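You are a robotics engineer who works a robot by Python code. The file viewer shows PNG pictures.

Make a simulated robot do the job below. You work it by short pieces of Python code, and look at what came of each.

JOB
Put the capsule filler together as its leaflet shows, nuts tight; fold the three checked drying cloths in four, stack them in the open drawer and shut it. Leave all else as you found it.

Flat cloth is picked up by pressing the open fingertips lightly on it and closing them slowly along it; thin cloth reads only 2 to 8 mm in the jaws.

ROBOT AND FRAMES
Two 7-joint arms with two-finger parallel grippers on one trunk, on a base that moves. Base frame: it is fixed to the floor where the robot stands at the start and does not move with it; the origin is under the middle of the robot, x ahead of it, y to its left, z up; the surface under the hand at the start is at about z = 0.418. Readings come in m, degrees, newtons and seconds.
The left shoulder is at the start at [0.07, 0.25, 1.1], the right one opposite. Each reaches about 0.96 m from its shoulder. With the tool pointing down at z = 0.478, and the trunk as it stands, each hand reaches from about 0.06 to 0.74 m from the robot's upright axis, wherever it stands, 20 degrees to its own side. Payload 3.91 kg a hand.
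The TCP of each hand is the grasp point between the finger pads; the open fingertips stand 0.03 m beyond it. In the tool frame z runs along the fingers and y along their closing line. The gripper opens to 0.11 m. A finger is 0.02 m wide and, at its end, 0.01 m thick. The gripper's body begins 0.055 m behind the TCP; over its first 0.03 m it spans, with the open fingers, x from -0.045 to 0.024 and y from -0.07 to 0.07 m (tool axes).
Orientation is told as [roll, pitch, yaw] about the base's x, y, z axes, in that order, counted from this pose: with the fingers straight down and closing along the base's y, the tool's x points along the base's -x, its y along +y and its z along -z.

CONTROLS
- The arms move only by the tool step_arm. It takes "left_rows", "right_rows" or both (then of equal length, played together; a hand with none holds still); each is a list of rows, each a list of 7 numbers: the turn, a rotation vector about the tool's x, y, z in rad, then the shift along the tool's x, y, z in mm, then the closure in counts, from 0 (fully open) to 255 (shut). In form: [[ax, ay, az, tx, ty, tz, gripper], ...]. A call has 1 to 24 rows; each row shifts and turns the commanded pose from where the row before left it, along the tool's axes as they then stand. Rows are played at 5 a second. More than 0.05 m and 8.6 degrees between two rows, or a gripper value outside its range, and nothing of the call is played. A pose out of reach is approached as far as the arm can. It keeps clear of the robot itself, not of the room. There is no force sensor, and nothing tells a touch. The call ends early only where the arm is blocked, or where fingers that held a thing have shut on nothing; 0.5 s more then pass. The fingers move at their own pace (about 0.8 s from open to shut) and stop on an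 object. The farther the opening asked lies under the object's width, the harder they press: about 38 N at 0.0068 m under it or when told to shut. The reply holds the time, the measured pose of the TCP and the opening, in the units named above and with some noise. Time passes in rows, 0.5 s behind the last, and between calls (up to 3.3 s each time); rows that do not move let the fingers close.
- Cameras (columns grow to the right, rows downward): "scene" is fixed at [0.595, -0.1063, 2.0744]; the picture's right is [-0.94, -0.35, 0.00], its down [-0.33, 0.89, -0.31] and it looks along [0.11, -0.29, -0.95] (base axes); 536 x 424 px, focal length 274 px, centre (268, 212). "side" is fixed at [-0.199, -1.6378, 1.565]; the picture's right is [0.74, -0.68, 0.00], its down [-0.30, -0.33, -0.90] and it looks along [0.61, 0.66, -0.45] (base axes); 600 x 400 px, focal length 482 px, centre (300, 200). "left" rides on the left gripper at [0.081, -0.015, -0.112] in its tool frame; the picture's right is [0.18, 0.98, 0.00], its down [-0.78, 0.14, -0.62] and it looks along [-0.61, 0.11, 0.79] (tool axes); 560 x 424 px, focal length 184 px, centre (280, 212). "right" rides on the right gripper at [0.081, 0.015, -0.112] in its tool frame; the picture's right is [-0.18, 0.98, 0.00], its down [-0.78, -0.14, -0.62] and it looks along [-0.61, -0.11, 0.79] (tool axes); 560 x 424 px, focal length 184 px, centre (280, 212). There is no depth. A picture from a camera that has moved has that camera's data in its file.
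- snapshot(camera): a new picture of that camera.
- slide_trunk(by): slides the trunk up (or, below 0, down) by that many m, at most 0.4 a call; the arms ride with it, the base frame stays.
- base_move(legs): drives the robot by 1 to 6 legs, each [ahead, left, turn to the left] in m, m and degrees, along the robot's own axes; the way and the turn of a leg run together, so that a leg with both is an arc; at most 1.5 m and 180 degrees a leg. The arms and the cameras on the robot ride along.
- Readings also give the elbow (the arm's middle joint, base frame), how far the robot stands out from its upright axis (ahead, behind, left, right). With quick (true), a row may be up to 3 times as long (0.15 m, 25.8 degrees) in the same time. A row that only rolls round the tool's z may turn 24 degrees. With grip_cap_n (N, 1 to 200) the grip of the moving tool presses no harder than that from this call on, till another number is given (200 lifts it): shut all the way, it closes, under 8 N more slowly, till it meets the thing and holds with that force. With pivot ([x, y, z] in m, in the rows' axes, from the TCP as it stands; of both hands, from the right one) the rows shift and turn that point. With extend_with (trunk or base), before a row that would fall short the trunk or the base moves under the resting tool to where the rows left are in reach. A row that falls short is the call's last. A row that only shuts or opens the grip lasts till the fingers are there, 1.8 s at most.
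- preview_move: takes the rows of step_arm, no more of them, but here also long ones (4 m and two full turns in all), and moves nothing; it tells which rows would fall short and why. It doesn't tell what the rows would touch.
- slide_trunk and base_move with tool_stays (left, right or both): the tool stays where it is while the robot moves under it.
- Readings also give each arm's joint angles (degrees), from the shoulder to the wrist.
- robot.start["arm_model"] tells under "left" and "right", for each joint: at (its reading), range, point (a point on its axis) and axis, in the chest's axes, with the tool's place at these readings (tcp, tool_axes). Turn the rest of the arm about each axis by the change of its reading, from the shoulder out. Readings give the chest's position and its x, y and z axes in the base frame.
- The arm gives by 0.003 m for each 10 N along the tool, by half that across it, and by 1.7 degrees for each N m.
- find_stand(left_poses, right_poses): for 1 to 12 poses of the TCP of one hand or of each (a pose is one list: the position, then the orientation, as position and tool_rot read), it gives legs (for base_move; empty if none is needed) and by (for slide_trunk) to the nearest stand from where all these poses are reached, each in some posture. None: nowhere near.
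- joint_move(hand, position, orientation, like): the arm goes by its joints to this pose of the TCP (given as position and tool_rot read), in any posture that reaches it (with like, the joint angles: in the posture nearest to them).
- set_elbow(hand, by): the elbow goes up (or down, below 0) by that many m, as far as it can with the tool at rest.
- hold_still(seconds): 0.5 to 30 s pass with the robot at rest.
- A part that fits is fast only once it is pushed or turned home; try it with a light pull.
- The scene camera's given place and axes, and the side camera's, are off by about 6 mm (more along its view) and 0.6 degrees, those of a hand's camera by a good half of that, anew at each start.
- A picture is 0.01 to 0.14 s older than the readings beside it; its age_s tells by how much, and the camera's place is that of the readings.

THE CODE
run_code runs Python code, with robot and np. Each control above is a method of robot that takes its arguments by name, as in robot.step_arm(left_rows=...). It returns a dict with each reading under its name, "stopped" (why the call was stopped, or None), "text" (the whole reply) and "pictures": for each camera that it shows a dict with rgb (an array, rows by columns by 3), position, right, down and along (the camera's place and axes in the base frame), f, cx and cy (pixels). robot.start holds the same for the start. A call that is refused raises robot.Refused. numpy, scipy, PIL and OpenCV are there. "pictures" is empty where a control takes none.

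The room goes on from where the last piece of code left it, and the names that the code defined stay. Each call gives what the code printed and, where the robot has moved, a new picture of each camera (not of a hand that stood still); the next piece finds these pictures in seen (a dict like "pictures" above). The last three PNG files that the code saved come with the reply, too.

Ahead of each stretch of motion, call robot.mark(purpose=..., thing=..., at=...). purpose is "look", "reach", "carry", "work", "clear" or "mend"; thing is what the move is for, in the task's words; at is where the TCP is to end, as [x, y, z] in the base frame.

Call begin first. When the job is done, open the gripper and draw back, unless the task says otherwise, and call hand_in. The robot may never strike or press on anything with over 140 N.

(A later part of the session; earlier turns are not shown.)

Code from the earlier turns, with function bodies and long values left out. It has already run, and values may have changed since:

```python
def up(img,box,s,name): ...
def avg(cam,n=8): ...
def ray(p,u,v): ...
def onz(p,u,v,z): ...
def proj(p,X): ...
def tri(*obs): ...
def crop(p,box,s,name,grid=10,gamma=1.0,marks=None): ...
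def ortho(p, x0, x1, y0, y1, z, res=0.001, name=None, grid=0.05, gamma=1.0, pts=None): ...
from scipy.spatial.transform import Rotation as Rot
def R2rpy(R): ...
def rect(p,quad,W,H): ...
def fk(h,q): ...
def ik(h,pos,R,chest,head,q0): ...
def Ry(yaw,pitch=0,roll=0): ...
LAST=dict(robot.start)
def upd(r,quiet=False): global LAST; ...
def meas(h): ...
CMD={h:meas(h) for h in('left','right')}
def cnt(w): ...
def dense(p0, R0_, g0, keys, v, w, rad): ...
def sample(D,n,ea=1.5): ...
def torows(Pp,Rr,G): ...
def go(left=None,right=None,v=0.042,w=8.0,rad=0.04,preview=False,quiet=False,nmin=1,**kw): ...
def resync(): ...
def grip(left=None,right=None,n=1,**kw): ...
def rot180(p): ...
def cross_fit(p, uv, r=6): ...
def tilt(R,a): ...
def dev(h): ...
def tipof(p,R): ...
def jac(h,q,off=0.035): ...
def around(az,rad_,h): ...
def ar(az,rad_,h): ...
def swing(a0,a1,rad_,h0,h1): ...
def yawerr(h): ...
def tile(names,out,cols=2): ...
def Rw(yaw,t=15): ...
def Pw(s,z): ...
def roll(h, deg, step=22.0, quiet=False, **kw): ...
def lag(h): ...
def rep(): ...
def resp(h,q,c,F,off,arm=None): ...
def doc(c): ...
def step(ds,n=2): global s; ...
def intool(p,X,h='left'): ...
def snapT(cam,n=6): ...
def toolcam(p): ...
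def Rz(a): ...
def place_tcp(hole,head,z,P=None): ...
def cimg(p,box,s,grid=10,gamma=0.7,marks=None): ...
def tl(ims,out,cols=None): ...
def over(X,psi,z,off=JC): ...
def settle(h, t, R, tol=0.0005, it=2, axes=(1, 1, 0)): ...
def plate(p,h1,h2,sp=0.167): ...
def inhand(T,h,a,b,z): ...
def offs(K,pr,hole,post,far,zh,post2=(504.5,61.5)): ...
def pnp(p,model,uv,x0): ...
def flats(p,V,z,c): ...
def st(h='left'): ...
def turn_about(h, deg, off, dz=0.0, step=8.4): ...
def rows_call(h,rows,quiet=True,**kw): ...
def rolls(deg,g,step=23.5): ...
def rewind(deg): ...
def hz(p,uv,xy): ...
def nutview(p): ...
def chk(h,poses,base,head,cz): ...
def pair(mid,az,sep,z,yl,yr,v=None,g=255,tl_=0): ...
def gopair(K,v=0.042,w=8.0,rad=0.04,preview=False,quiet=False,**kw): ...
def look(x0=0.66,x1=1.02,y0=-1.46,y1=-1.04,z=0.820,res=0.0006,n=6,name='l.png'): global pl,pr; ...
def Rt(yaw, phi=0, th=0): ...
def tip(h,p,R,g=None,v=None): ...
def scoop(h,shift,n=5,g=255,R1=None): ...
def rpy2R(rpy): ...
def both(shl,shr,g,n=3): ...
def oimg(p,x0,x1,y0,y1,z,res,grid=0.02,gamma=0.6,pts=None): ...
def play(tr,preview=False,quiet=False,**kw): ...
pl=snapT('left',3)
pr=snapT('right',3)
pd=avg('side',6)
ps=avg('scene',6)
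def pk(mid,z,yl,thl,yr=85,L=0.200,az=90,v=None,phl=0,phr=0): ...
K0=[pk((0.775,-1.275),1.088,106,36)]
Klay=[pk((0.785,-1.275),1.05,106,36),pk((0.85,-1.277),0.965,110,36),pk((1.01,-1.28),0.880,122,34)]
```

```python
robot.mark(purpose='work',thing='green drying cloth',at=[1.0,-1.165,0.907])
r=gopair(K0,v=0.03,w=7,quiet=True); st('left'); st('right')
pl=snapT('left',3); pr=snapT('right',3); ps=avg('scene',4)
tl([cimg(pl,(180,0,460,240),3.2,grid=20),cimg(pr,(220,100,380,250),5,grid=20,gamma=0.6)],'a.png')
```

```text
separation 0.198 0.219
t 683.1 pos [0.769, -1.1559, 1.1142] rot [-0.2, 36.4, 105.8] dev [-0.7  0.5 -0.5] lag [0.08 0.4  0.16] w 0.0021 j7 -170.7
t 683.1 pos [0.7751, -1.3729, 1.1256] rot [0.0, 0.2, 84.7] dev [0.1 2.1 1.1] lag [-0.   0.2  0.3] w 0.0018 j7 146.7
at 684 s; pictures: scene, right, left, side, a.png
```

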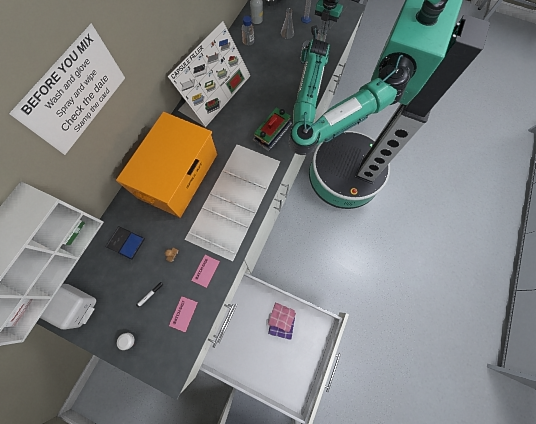

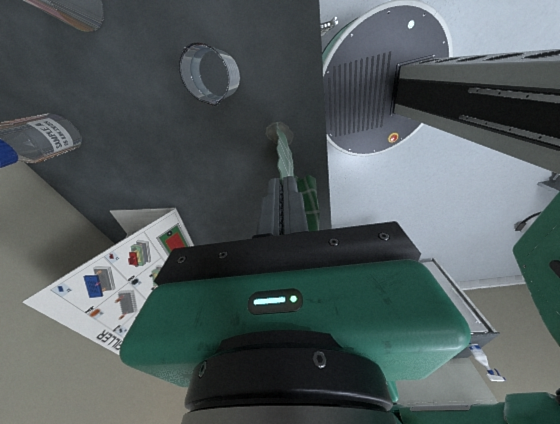

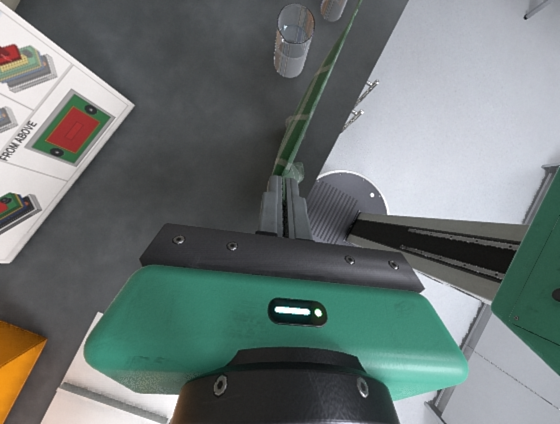

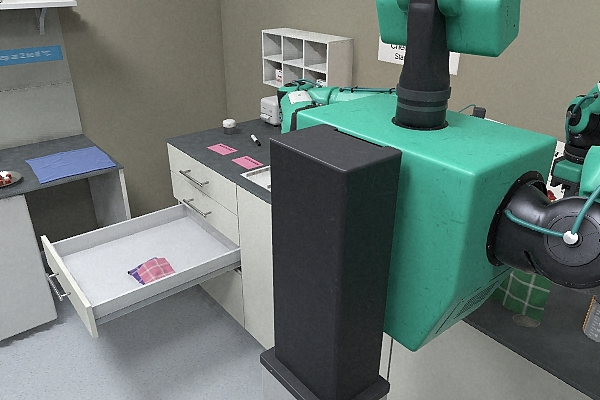

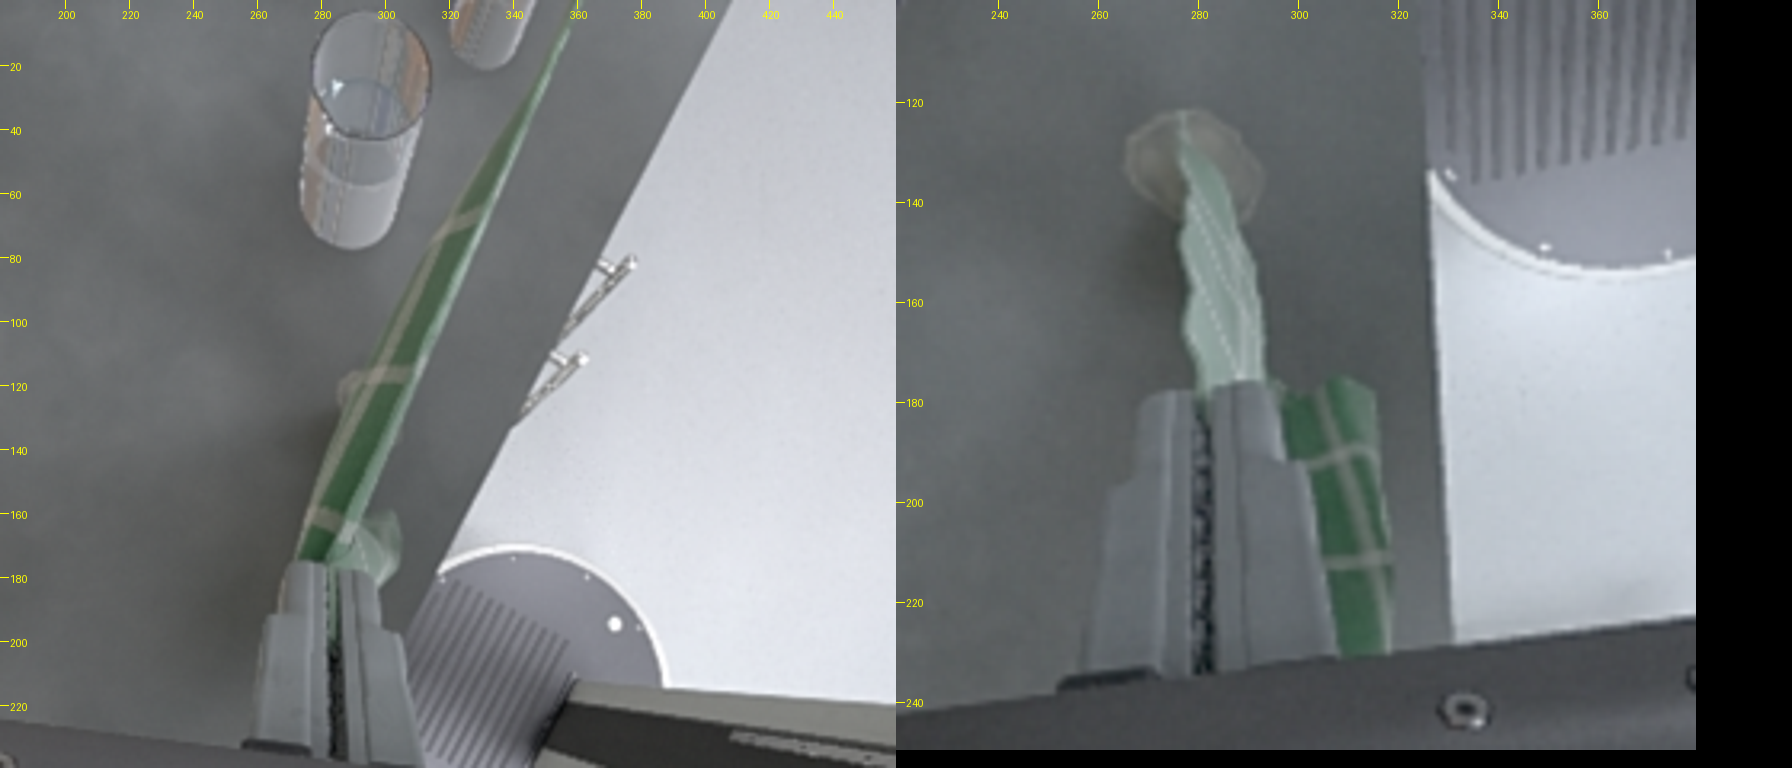

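```python
Klay=[pk((0.785,-1.27),1.055,107,36),pk((0.84,-1.29),0.985,112,36),pk((0.90,-1.29),0.935,116,35),pk((1.01,-1.285),0.885,124,34)]
r=gopair(Klay,v=0.034,w=7,rad=0.04,quiet=True); st('left'); st('right')
look(0.68,1.08,-1.46,-1.06)
```

```text
separation 0.216 0.219
t 686.2 pos [0.9995, -1.1699, 0.9131] rot [0.0, 34.2, 123.7] dev [-0.2 -0.2  0.7] lag [-0.17  0.2   0.25] w 0.0021 j7 -172.0
t 686.2 pos [1.0097, -1.384, 0.9232] rot [0.1, 0.2, 84.7] dev [-0.3  1.   1.7] lag [-0.1  0.2  0.3] w 0.0018 j7 143.0
at 686 s; pictures: scene, right, left, side, l.png
```

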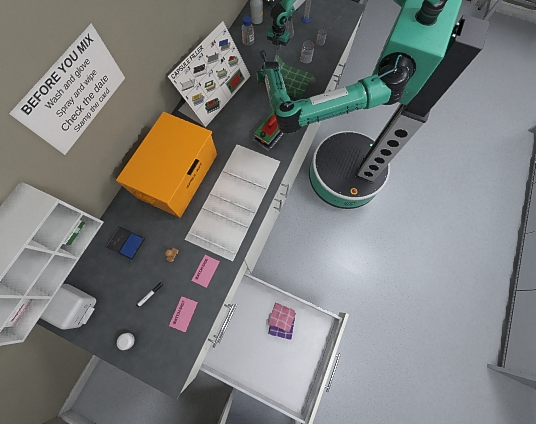

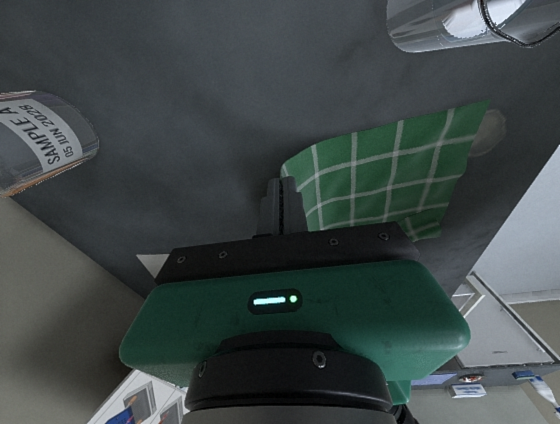

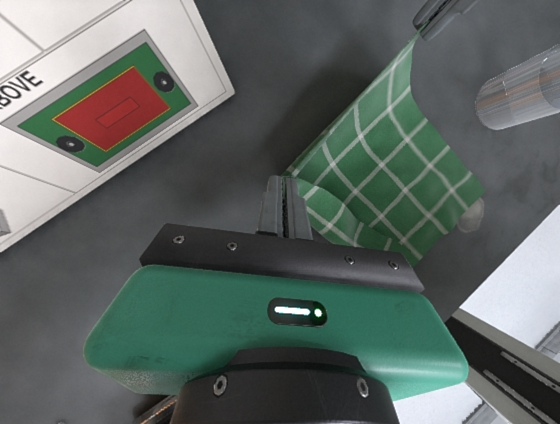

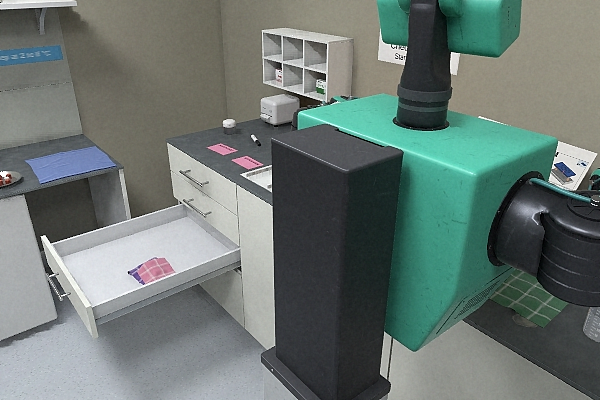

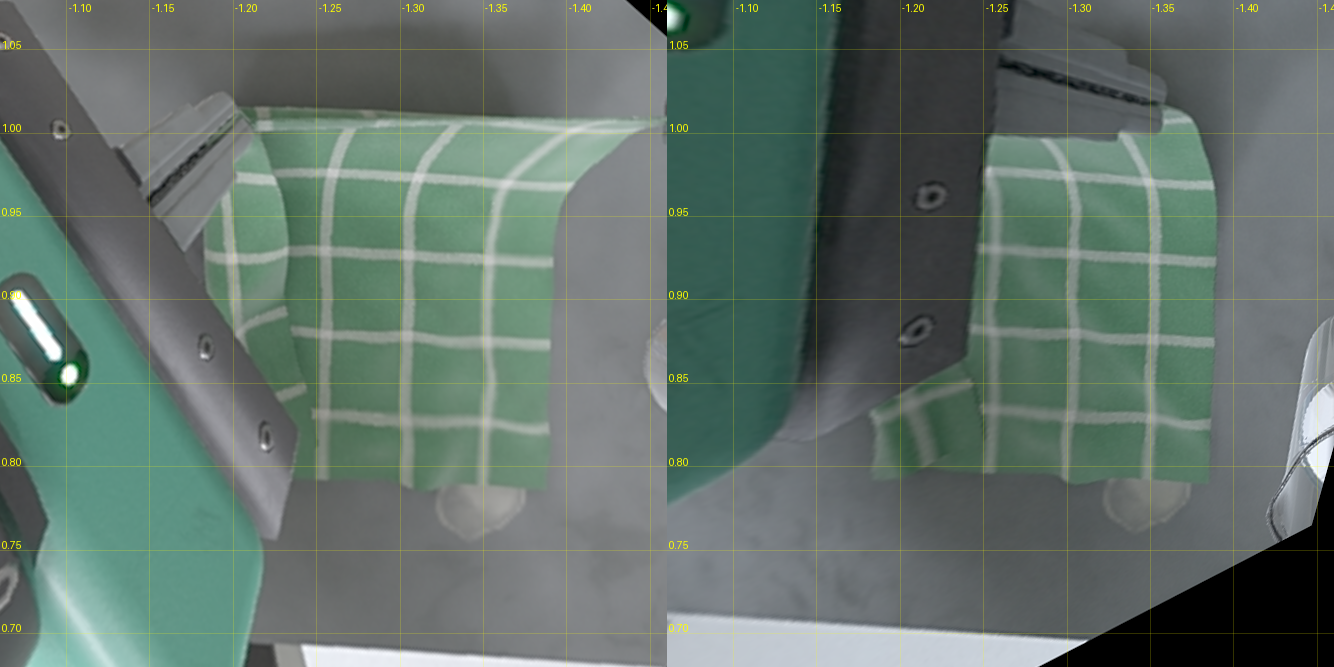

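```python
Rx=lambda a: Rot.from_euler('x',a,degrees=True).as_matrix()
RL=Rx(-38)@Ry(172)
K=[(tip('left',(1.03,-1.191,0.862),Rx(-36)@Ry(150),255),tip('right',(1.025,-1.385,0.858),Ry(85),255)),
   (tip('left',(1.045,-1.196,0.832),RL,255),tip('right',(1.036,-1.385,0.828),Ry(85),255))]
gopair(K,v=0.025,w=7,preview=True)
print(Rot.from_matrix(CMD['left'][1].T@K[0][0][1]).magnitude()*57.3)
```

```text
separation 0.21 0.216
10 rows: left hand would fall short: row 2, 3, 4, 5, 6 (row 2: joint 7 at its end (1 is at the shoulder); short by 0.003 m and 3.0 degrees; another posture of the arm reaches the last pose; with extend_with the robot looks for a place from which the rows are in reach)
37.189046623375866
at 686 s; pictures: scene, side
```

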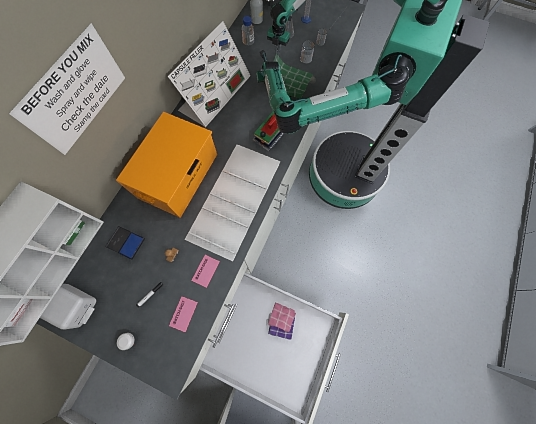

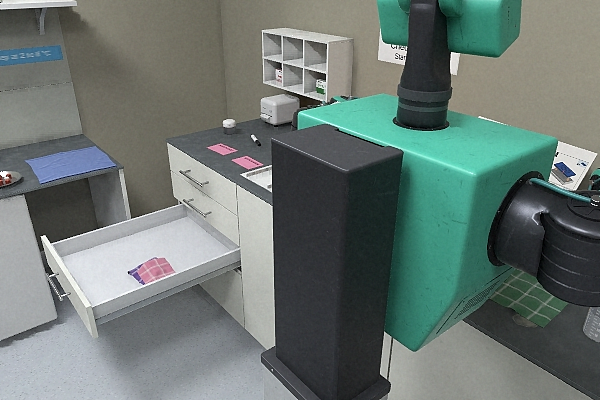

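```python
R1=CMD['left'][1]@Rot.from_euler('z',-35,degrees=True).as_matrix()
RL=Rot.from_rotvec(np.radians(38)*np.array([-np.cos(np.radians(10)),-np.sin(np.radians(10)),0])).as_matrix()@Ry(178)
print(R1[:,2],RL[:,2],RL[:,1],RL[:,0])
K=[(tip('left',(1.025,-1.191,0.866),R1,255),tip('right',(1.022,-1.385,0.862),Ry(85),255)),
   (tip('left',(1.045,-1.197,0.832),RL,255),tip('right',(1.036,-1.385,0.828),Ry(85),255))]
gopair(K,v=0.025,w=7,preview=True)
```

```text
[ 0.3127 -0.4636 -0.829 ] [ 0.1069 -0.6063 -0.788 ] [-0.0709 -0.7952  0.6022] [0.9917 0.0085 0.128 ]
separation 0.208 0.216
11 rows: every row is in reach
at 686 s; pictures: scene, side
```

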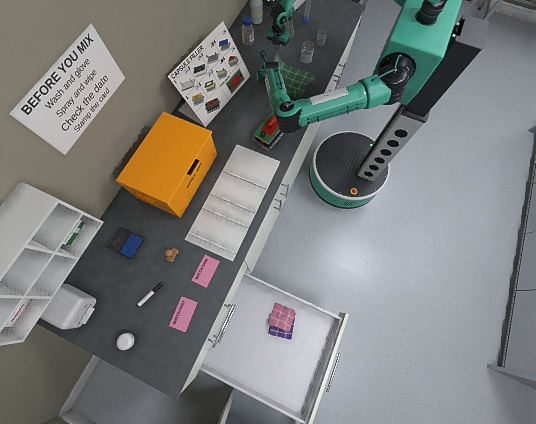

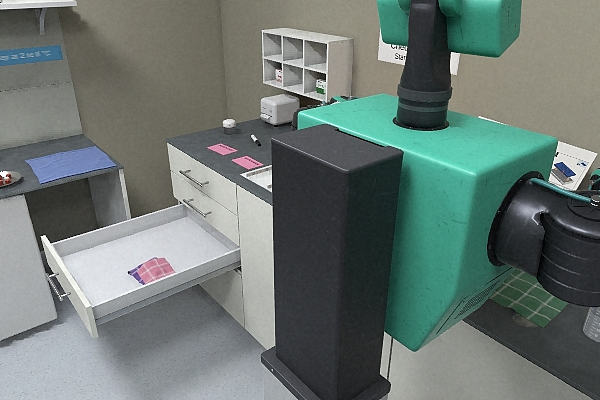

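```python
robot.mark(purpose='mend',thing='green drying cloth',at=K[-1][0][0].round(3).tolist())
r=gopair(K,v=0.025,w=7,quiet=True); st('left'); st('right'); print(LAST['left_elbow'])
look(0.72,1.12,-1.46,-1.06)
```

```text
separation 0.208 0.216
t 689.6 pos [1.043, -1.1774, 0.8591] rot [37.4, 7.5, -179.6] dev [ 1.5 -0.4  1.1] lag [-0.02  0.06  0.16] w 0.0021 j7 -151.8
t 689.6 pos [1.0363, -1.3847, 0.8652] rot [0.1, 0.2, 84.6] dev [0.3 0.3 0.7] lag [-0.1  0.2  0.4] w 0.0018 j7 138.6
[0.754, -0.823, 1.1139]
at 690 s; pictures: scene, right, left, side, l.png
```

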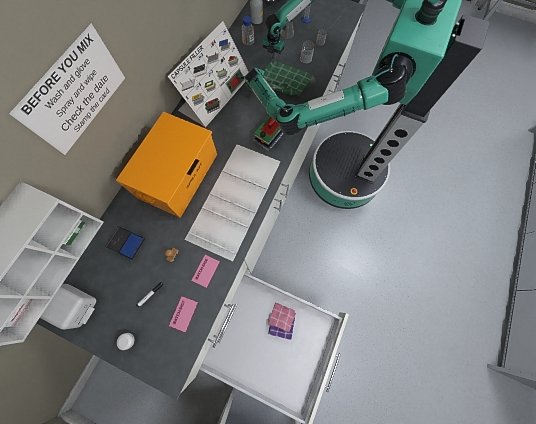

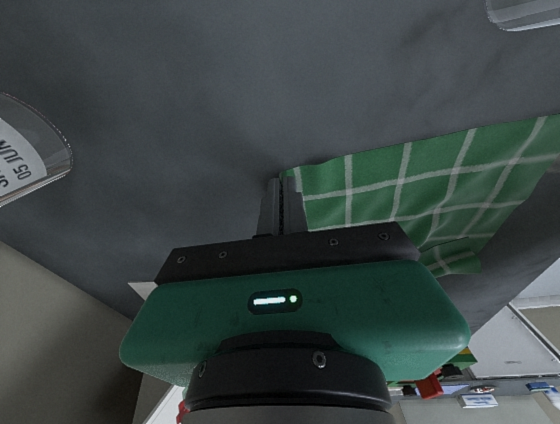

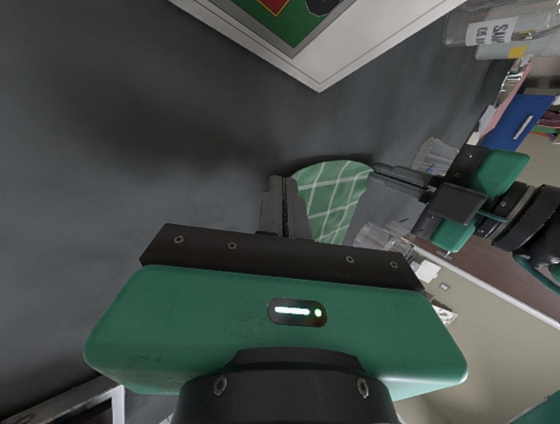

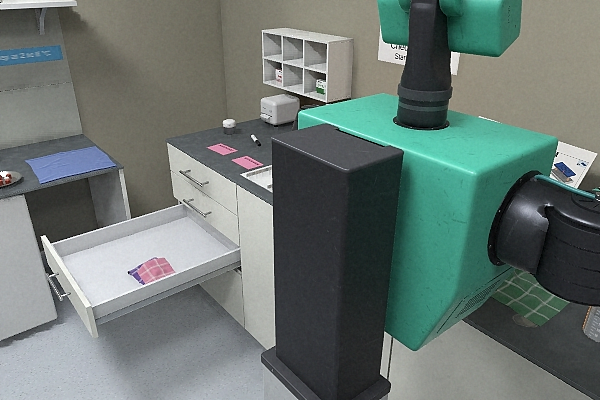

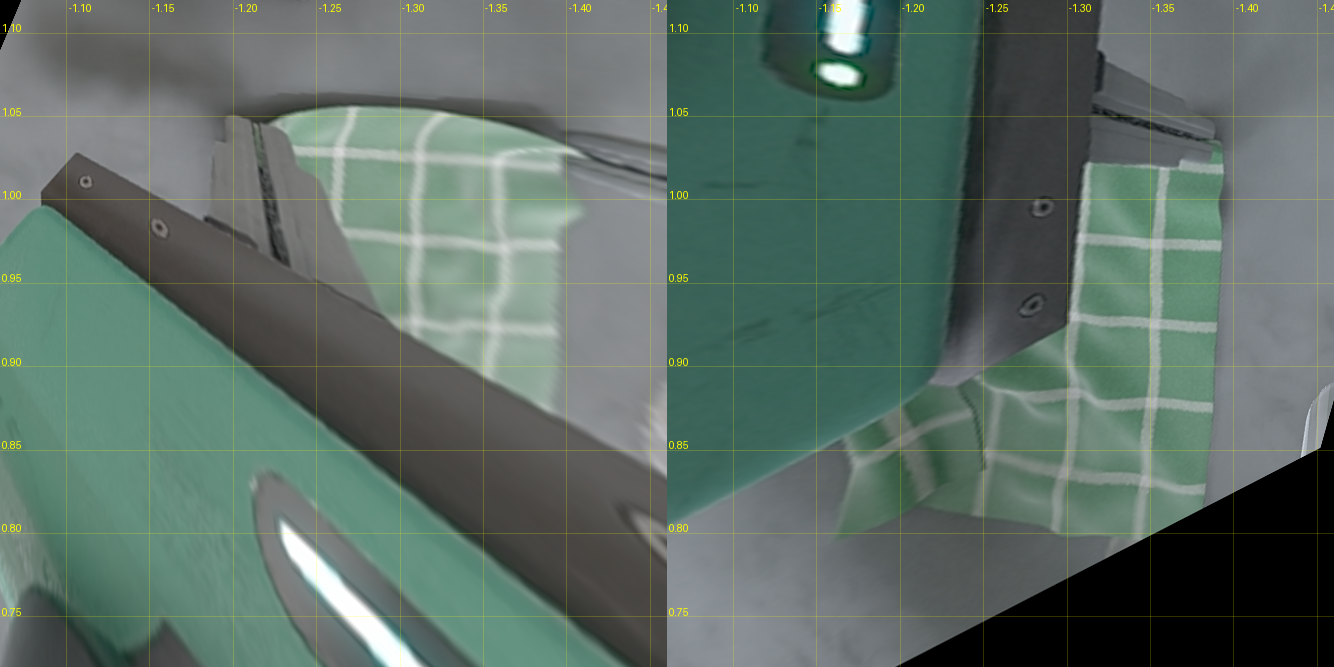

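```python
K=[tip('left',(1.046,-1.188,0.832),RL,cnt(0.014),0.005),tip('left',(1.045,-1.15,0.833),Rx(-25)@Ry(182),cnt(0.016),0.02),
   tip('left',(1.04,-1.135,0.875),Ry(215),cnt(0.04)),((1.03,-1.165,0.935),Ry(268),cnt(0.045),None)]
go(left=K,preview=True,rad=0.02)
```

```text
18 rows: every row is in reach
at 690 s; pictures: scene, side
```

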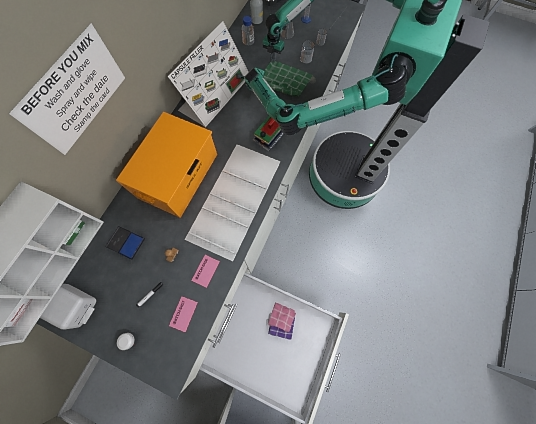

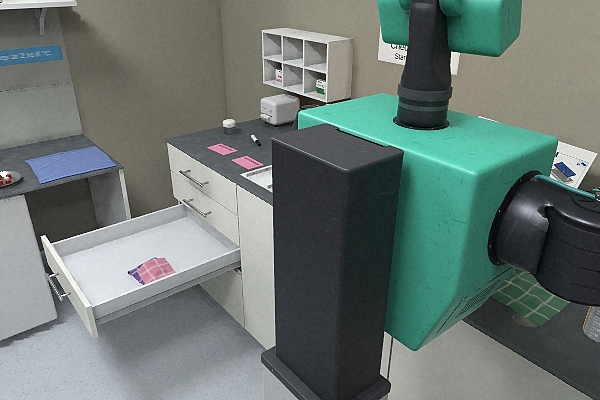

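```python
r=go(left=K,rad=0.02,quiet=True); st('left'); st('right')
look(0.72,1.12,-1.46,-1.06)
ps=avg('scene',6); oimg(ps,0.72,1.12,-1.46,-1.06,0.82,0.0006,grid=0.05).save('a.png')
```

```text
t 693.5 pos [1.0312, -1.1653, 0.9357] rot [0.1, 0.1, -91.9] dev [ 1.2 -0.3  0.7] lag [-0.1  0.1 -0.1] w 0.0453 j7 -36.3
t 693.5 pos [1.0366, -1.3852, 0.8652] rot [0.0, 0.2, 84.6] dev [ 0.6 -0.2  0.7] lag [-0.   0.2  0.4] w 0.0018 j7 138.7
at 694 s; pictures: scene, left, side, l.png, a.png
```

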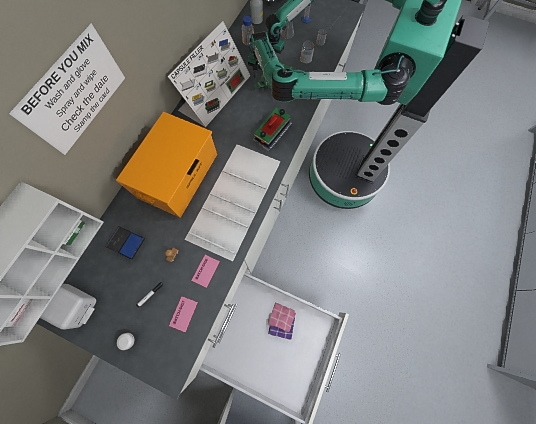

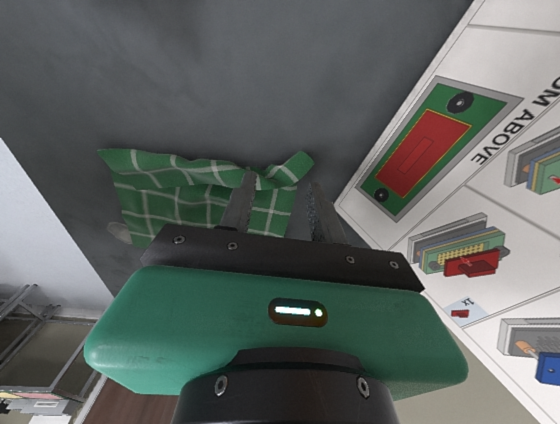

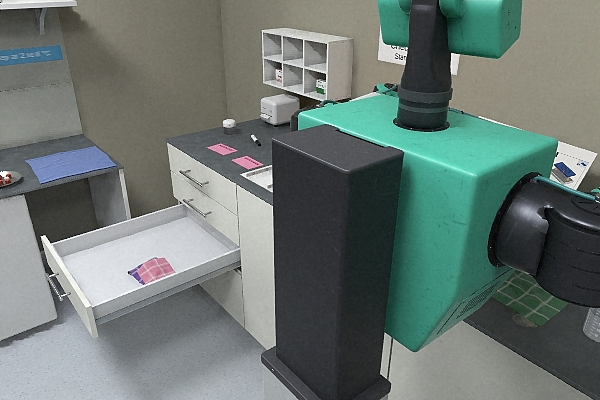

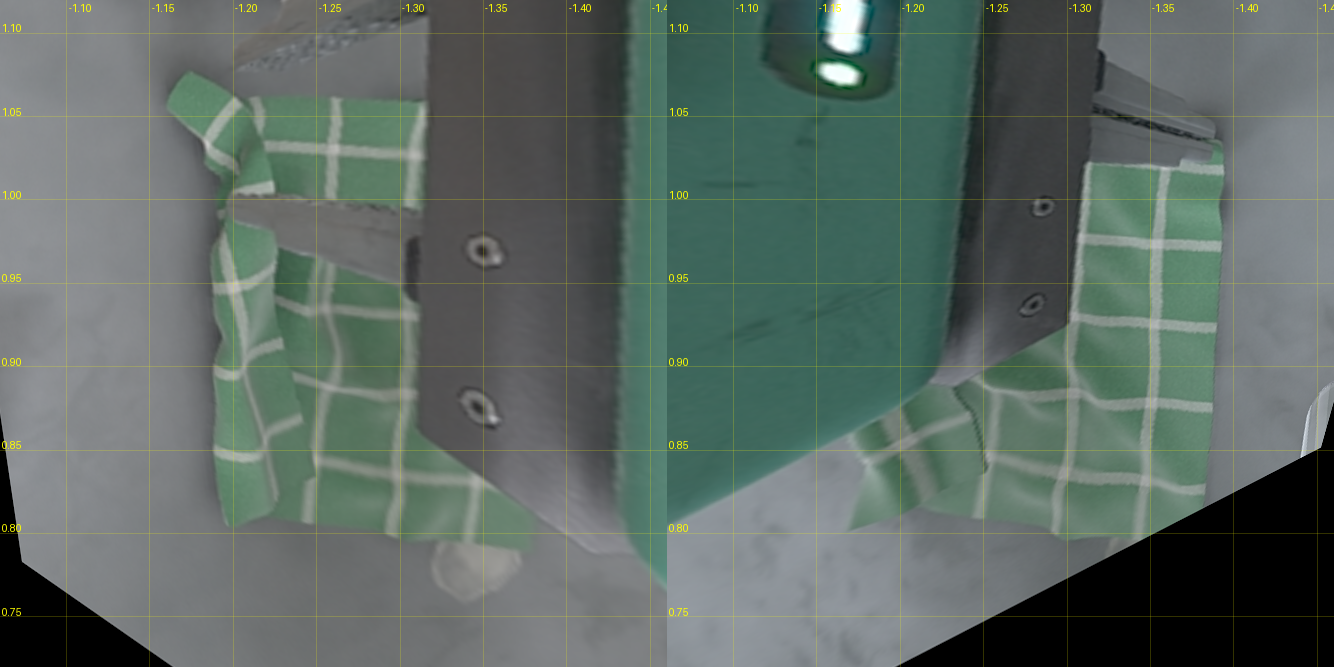

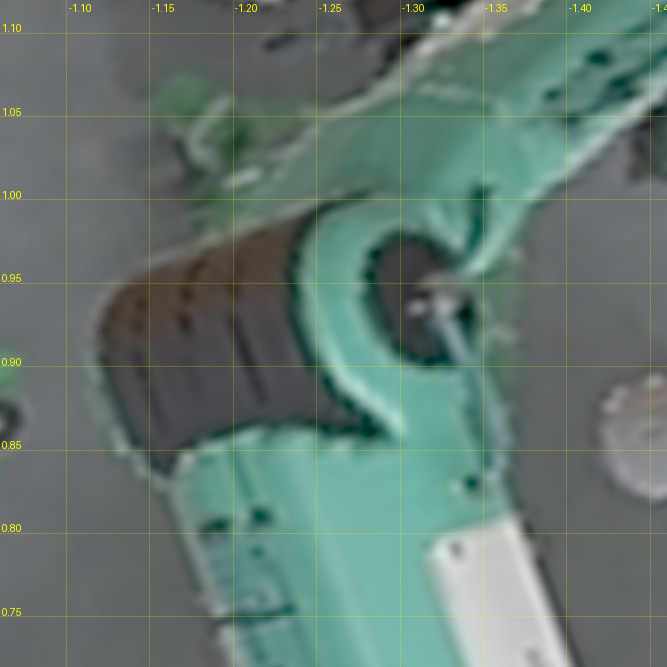

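```python
pl=snapT('left',10)
tl([oimg(pl,0.97,1.11,-1.27,-1.13,0.82,0.00017,grid=0.02,gamma=0.55),cimg(pl,(235,135,330,215),10,grid=10,gamma=0.55)],'a.png')
```

```text
at 694 s; pictures: a.png
```

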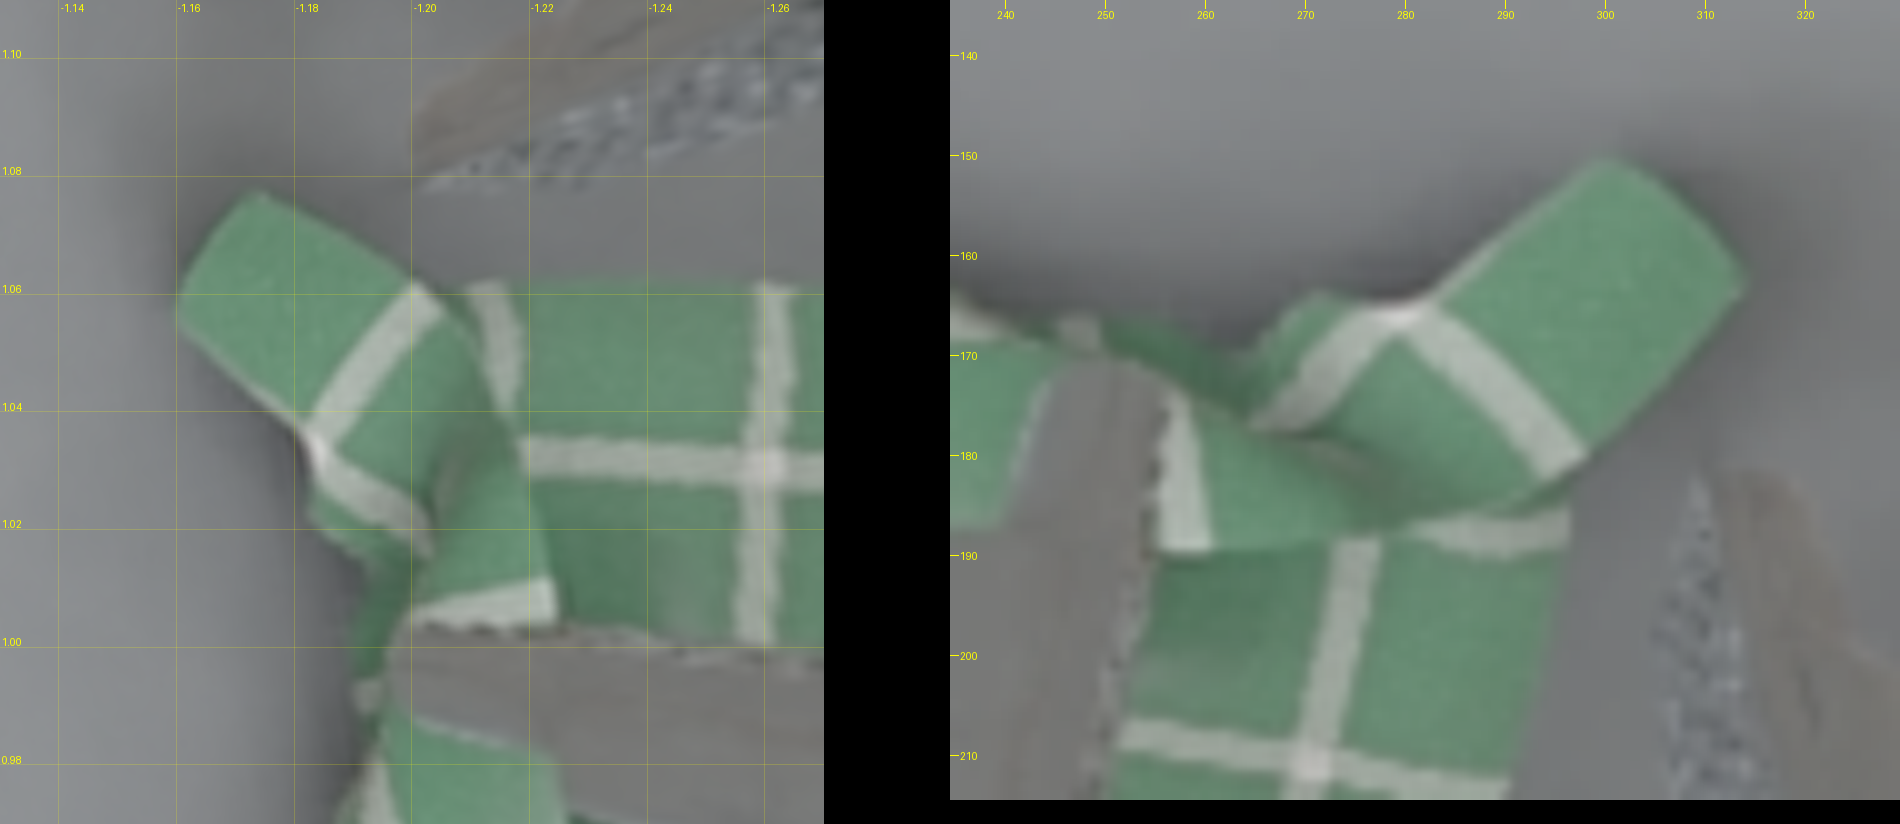

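```python
Rl=Ry(-92)
K=[((1.022,-1.243,0.885),Rl,cnt(0.045),None),((1.021,-1.243,0.8525),Rl,None,0.015),((1.017,-1.122,0.852),Rl,None,0.016),((1.03,-1.125,0.925),Rl,None,0.03)]
robot.mark(purpose='mend',thing='green drying cloth',at=[1.017,-1.122,0.852])
r=go(left=K,rad=0.006,quiet=True); st('left'); st('right')
look(0.72,1.12,-1.46,-1.06)
```

```text
t 697.2 pos [1.0313, -1.1256, 0.9256] rot [0.1, 0.0, -91.9] dev [ 1.3 -0.6  0.6] lag [-0.1  0.  -0.1] w 0.0453 j7 -38.9
t 697.2 pos [1.0366, -1.3849, 0.8652] rot [0.1, 0.2, 84.6] dev [0.6 0.1 0.7] lag [-0.1  0.2  0.4] w 0.0018 j7 138.7
at 697 s; pictures: scene, left, side, l.png
```

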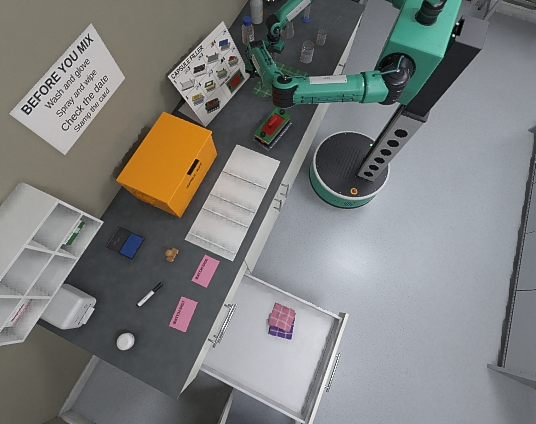

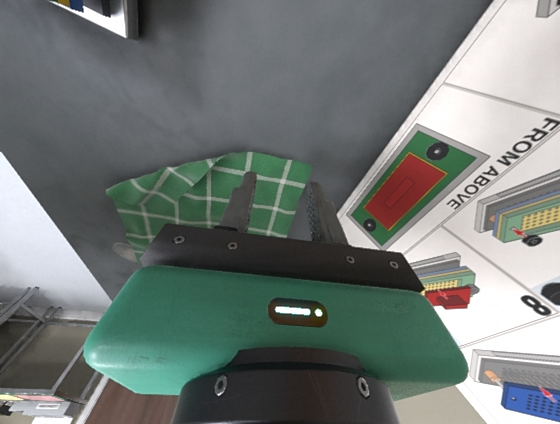

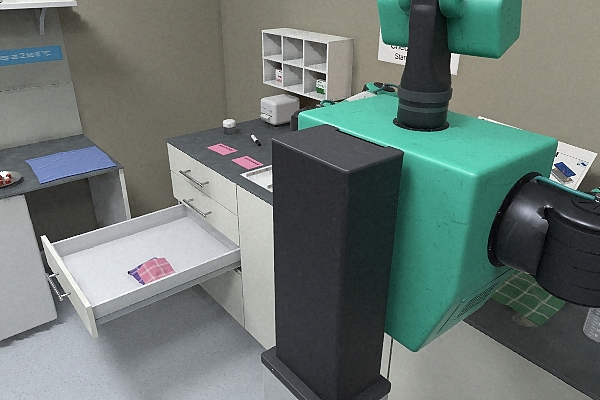

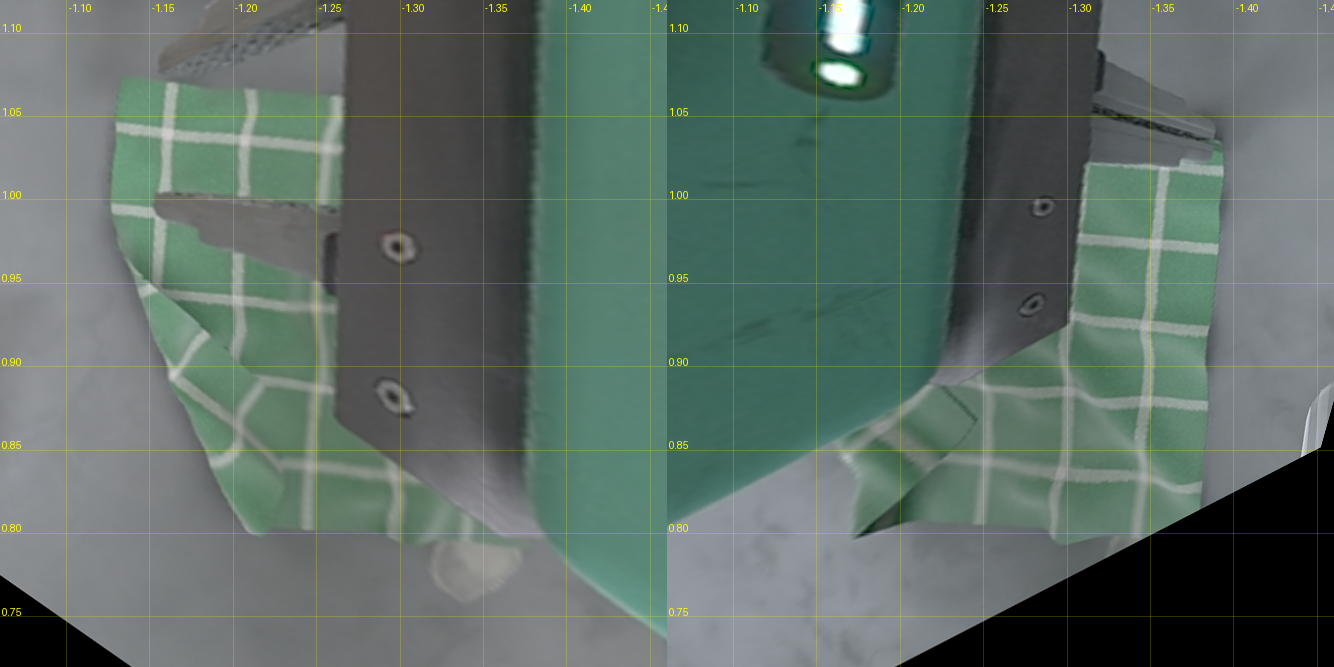

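```python
Rl=Ry(-94.4)
robot.mark(purpose='reach',thing='green drying cloth',at=[1.048,-1.143,0.850])
r=go(left=[((1.048,-1.143,0.875),Rl,cnt(0.04),0.03),((1.048,-1.143,0.850),Rl,None,0.012)],rad=0.015,quiet=True); st('left')
pl=snapT('left',3); a=cimg(pl,(225,140,345,230),7,grid=10,gamma=0.55)
grip(left=255,n=6); st('left')
pl=snapT('left',3); b=cimg(pl,(225,140,345,230),7,grid=10,gamma=0.55); tl([a,b],'a.png')
```

```text
t 698.7 pos [1.0493, -1.1432, 0.8514] rot [0.1, -0.2, -94.2] dev [ 1.3 -0.2  1.4] lag [-0.1 -0.2 -0.2] w 0.0393 j7 -44.8
t 701.4 stopped None
  left [1.0493, -1.1436, 0.8512] [-0.1, -0.1, -94.3] 0.0024 [80.1, 22.6, -105.7, 66.5, 89.0, -68.3, -45.1]
  right [1.0364, -1.3851, 0.8653] [0.0, 0.2, 84.6] 0.0018 [90.8, 10.5, -126.1, 62.9, -71.3, 58.9, 138.6]
t 701.4 pos [1.0493, -1.1436, 0.8512] rot [-0.1, -0.1, -94.3] dev [ 1.3 -0.6  1.2] lag [ 0.1 -0.1 -0.1] w 0.0024 j7 -45.1
at 701 s; pictures: scene, left, side, a.png
```

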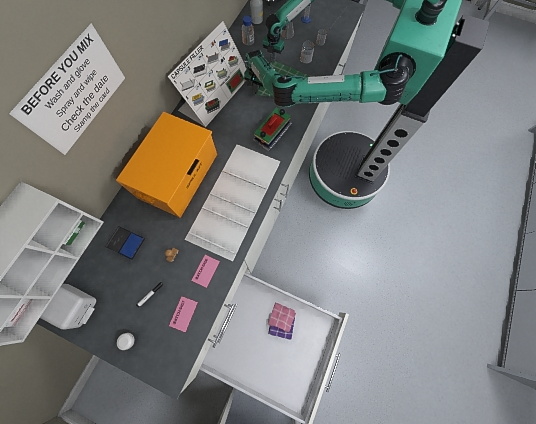

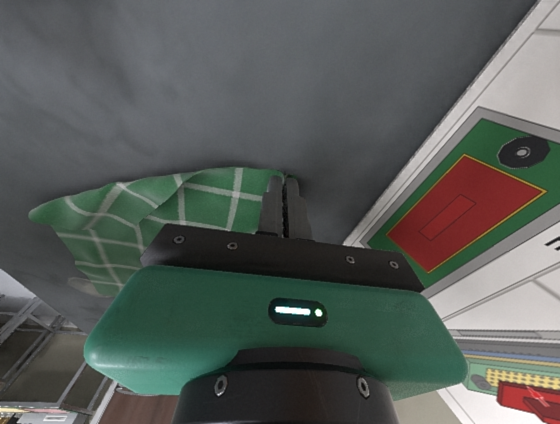

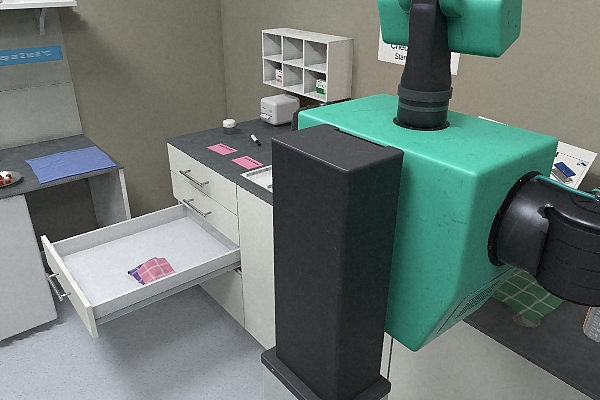

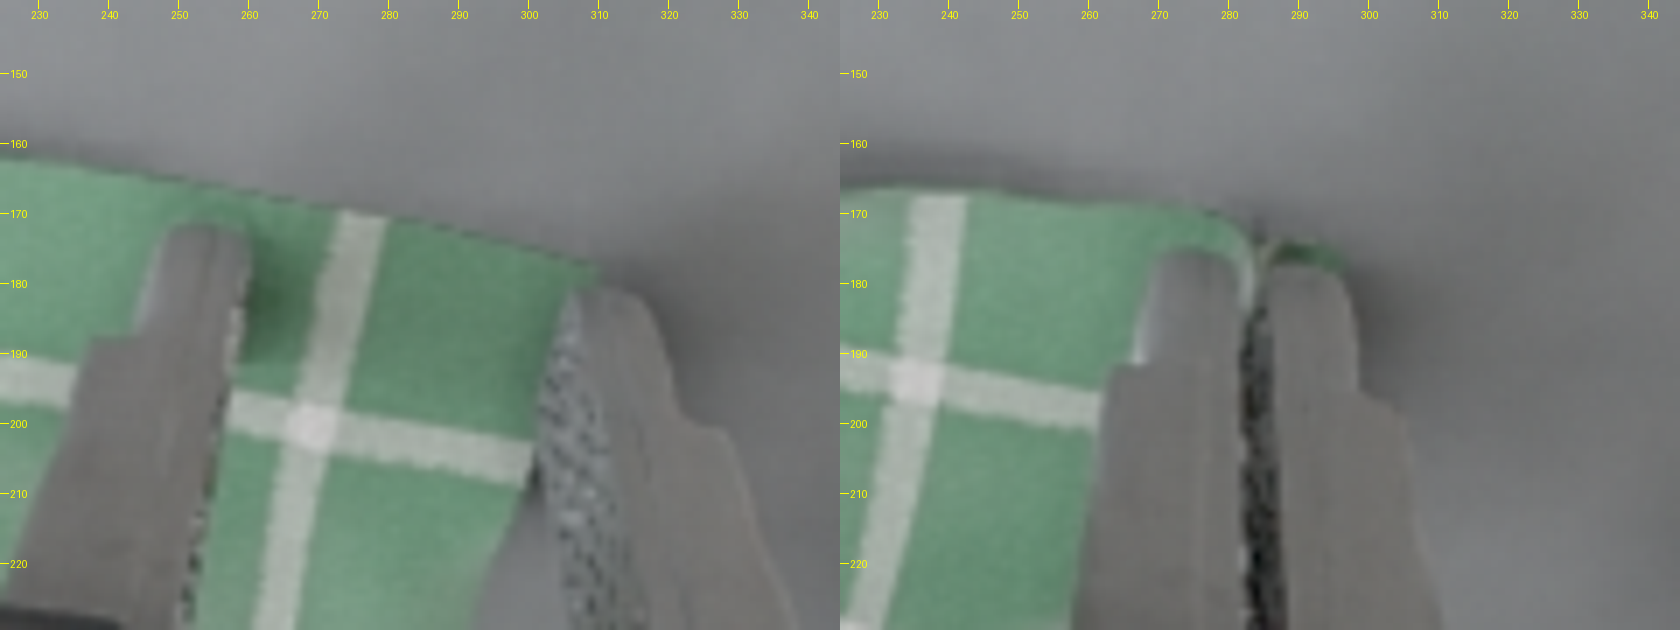

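```python
def pk2(mid,z,dz=0.018,L=0.236,az=87,yl=-94,yr=85,v=None,lean=0):
    u=np.array([np.cos(np.radians(az)),np.sin(np.radians(az)),0]); m=np.array([mid[0],mid[1],z])
    Rq=Rot.from_rotvec(u*np.radians(lean)).as_matrix()
    return tip('left',m+u*L/2-[0,0,dz/2],Rq@Ry(yl),255,v),tip('right',m-u*L/2+[0,0,dz/2],Rq@Ry(yr),255,v)
K=[pk2((1.02,-1.264),0.90,dz=0.012),pk2((0.93,-1.264),1.02),pk2((0.80,-1.262),1.09),pk2((0.765,-1.26),1.09)]
gopair(K,v=0.04,preview=True)
```

```text
separation 0.237 0.243
12 rows: every row is in reach
at 701 s; pictures: scene, side
```

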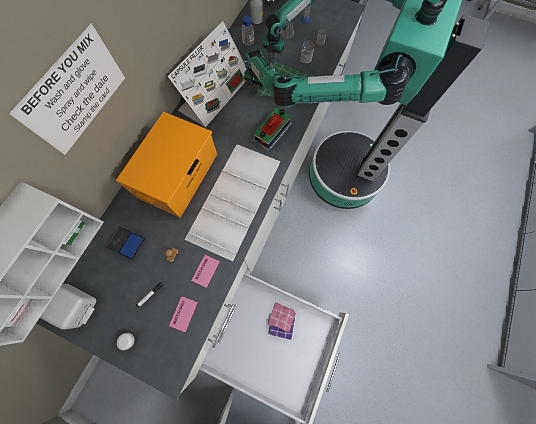

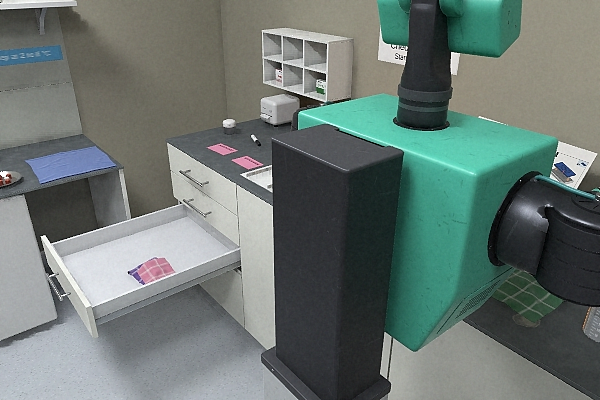

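```python
robot.mark(purpose='work',thing='green drying cloth',at=K[-1][0][0].round(3).tolist())
r=gopair(K,v=0.038,quiet=True); st('left'); st('right')
pl=snapT('left',2); pr=snapT('right',2); pd=avg('side',2)
tl([cimg(pl,(220,90,360,250),5,grid=20,gamma=0.6),cimg(pr,(220,90,360,250),5,grid=20,gamma=0.6)],'a.png')
```

```text
separation 0.237 0.243
t 704.5 pos [0.772, -1.143, 1.1133] rot [0.0, -0.2, -93.8] dev [ 0.8 -0.8 -0.7] lag [-0.  -0.2 -0.2] w 0.0024 j7 -4.7
t 704.5 pos [0.7598, -1.3773, 1.136] rot [0.0, 0.0, 84.6] dev [1.  0.5 0.5] lag [0.  0.  0.4] w 0.0018 j7 172.7
at 705 s; pictures: scene, right, left, side, a.png
```

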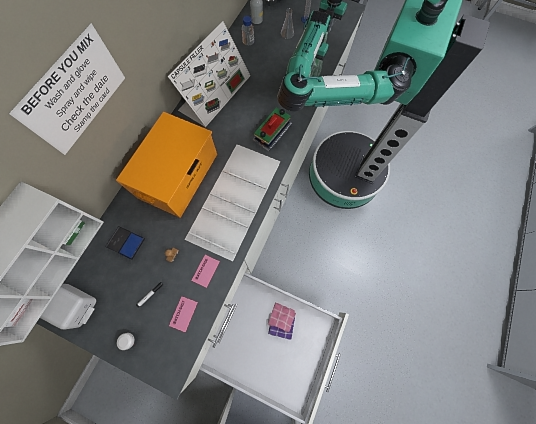

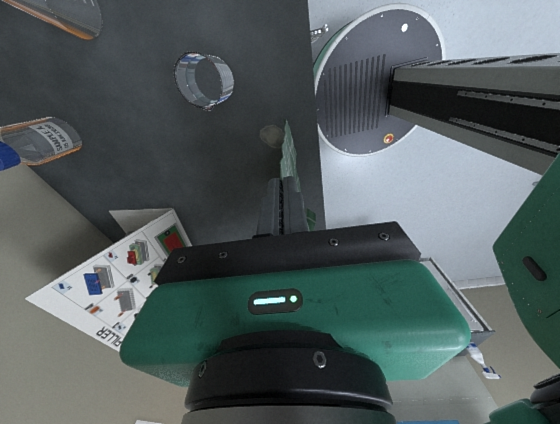

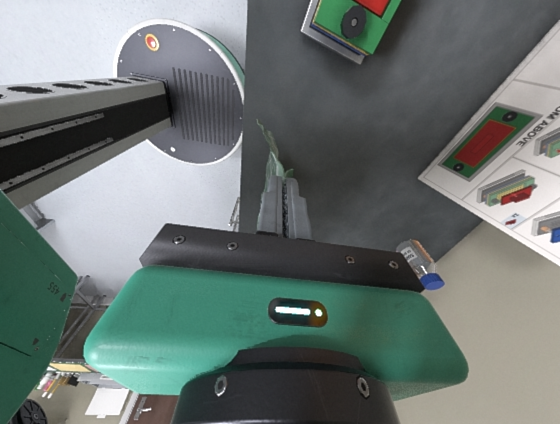

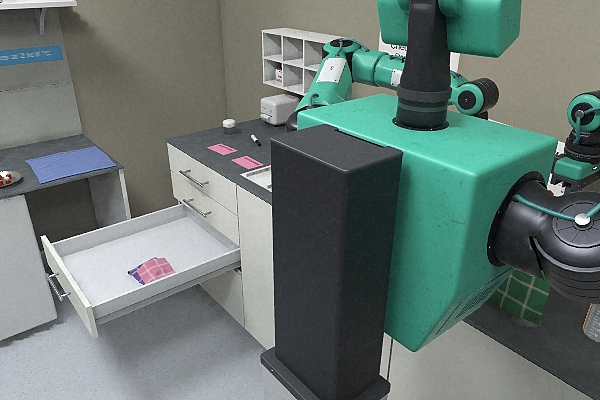

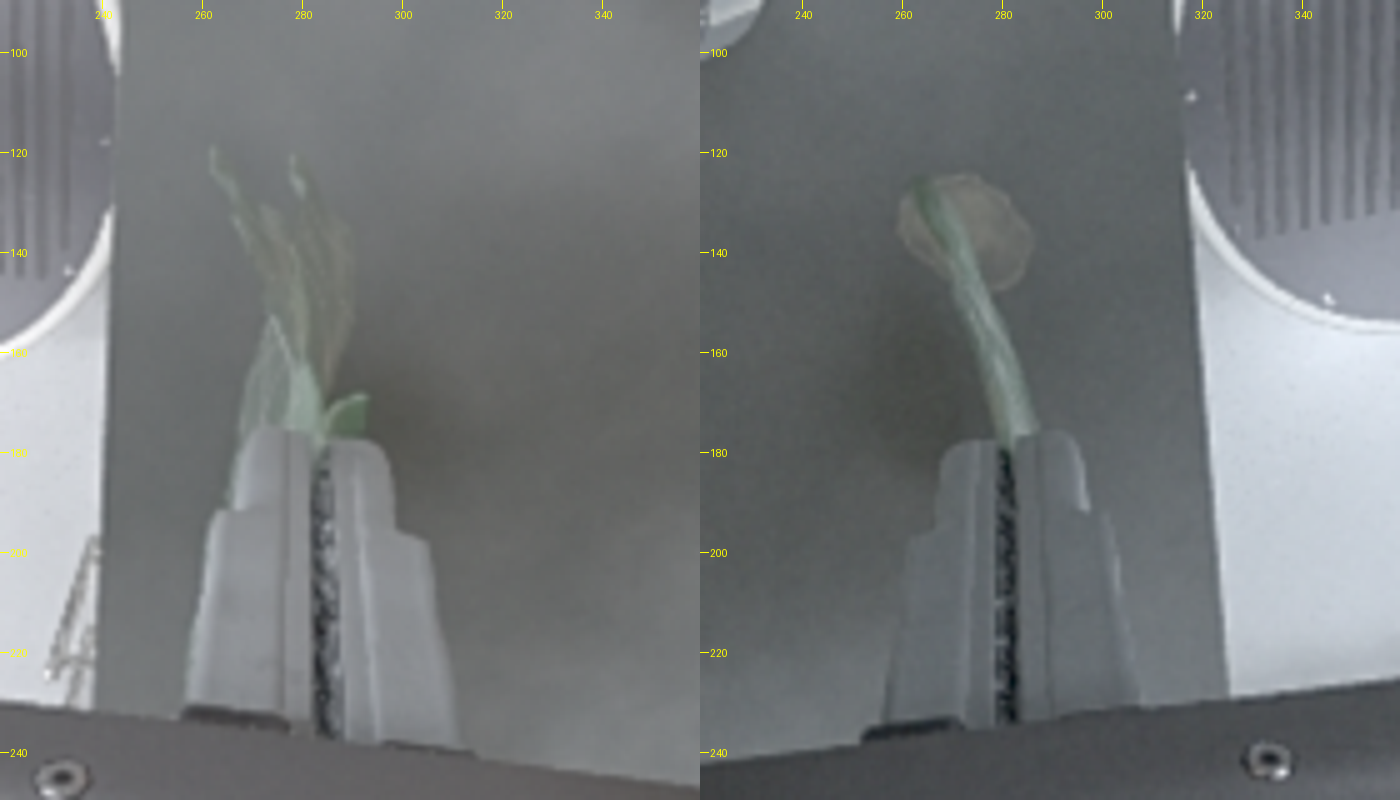

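```python
K=[pk2((0.765,-1.26),1.055,yr=87),pk2((0.83,-1.262),0.965,yr=87),pk2((0.995,-1.268),0.882,yr=87,dz=0.01)]
gopair(K,v=0.036,preview=True)
```

```text
separation 0.236 0.237
11 rows: every row is in reach
at 709 s; pictures: scene, side
```

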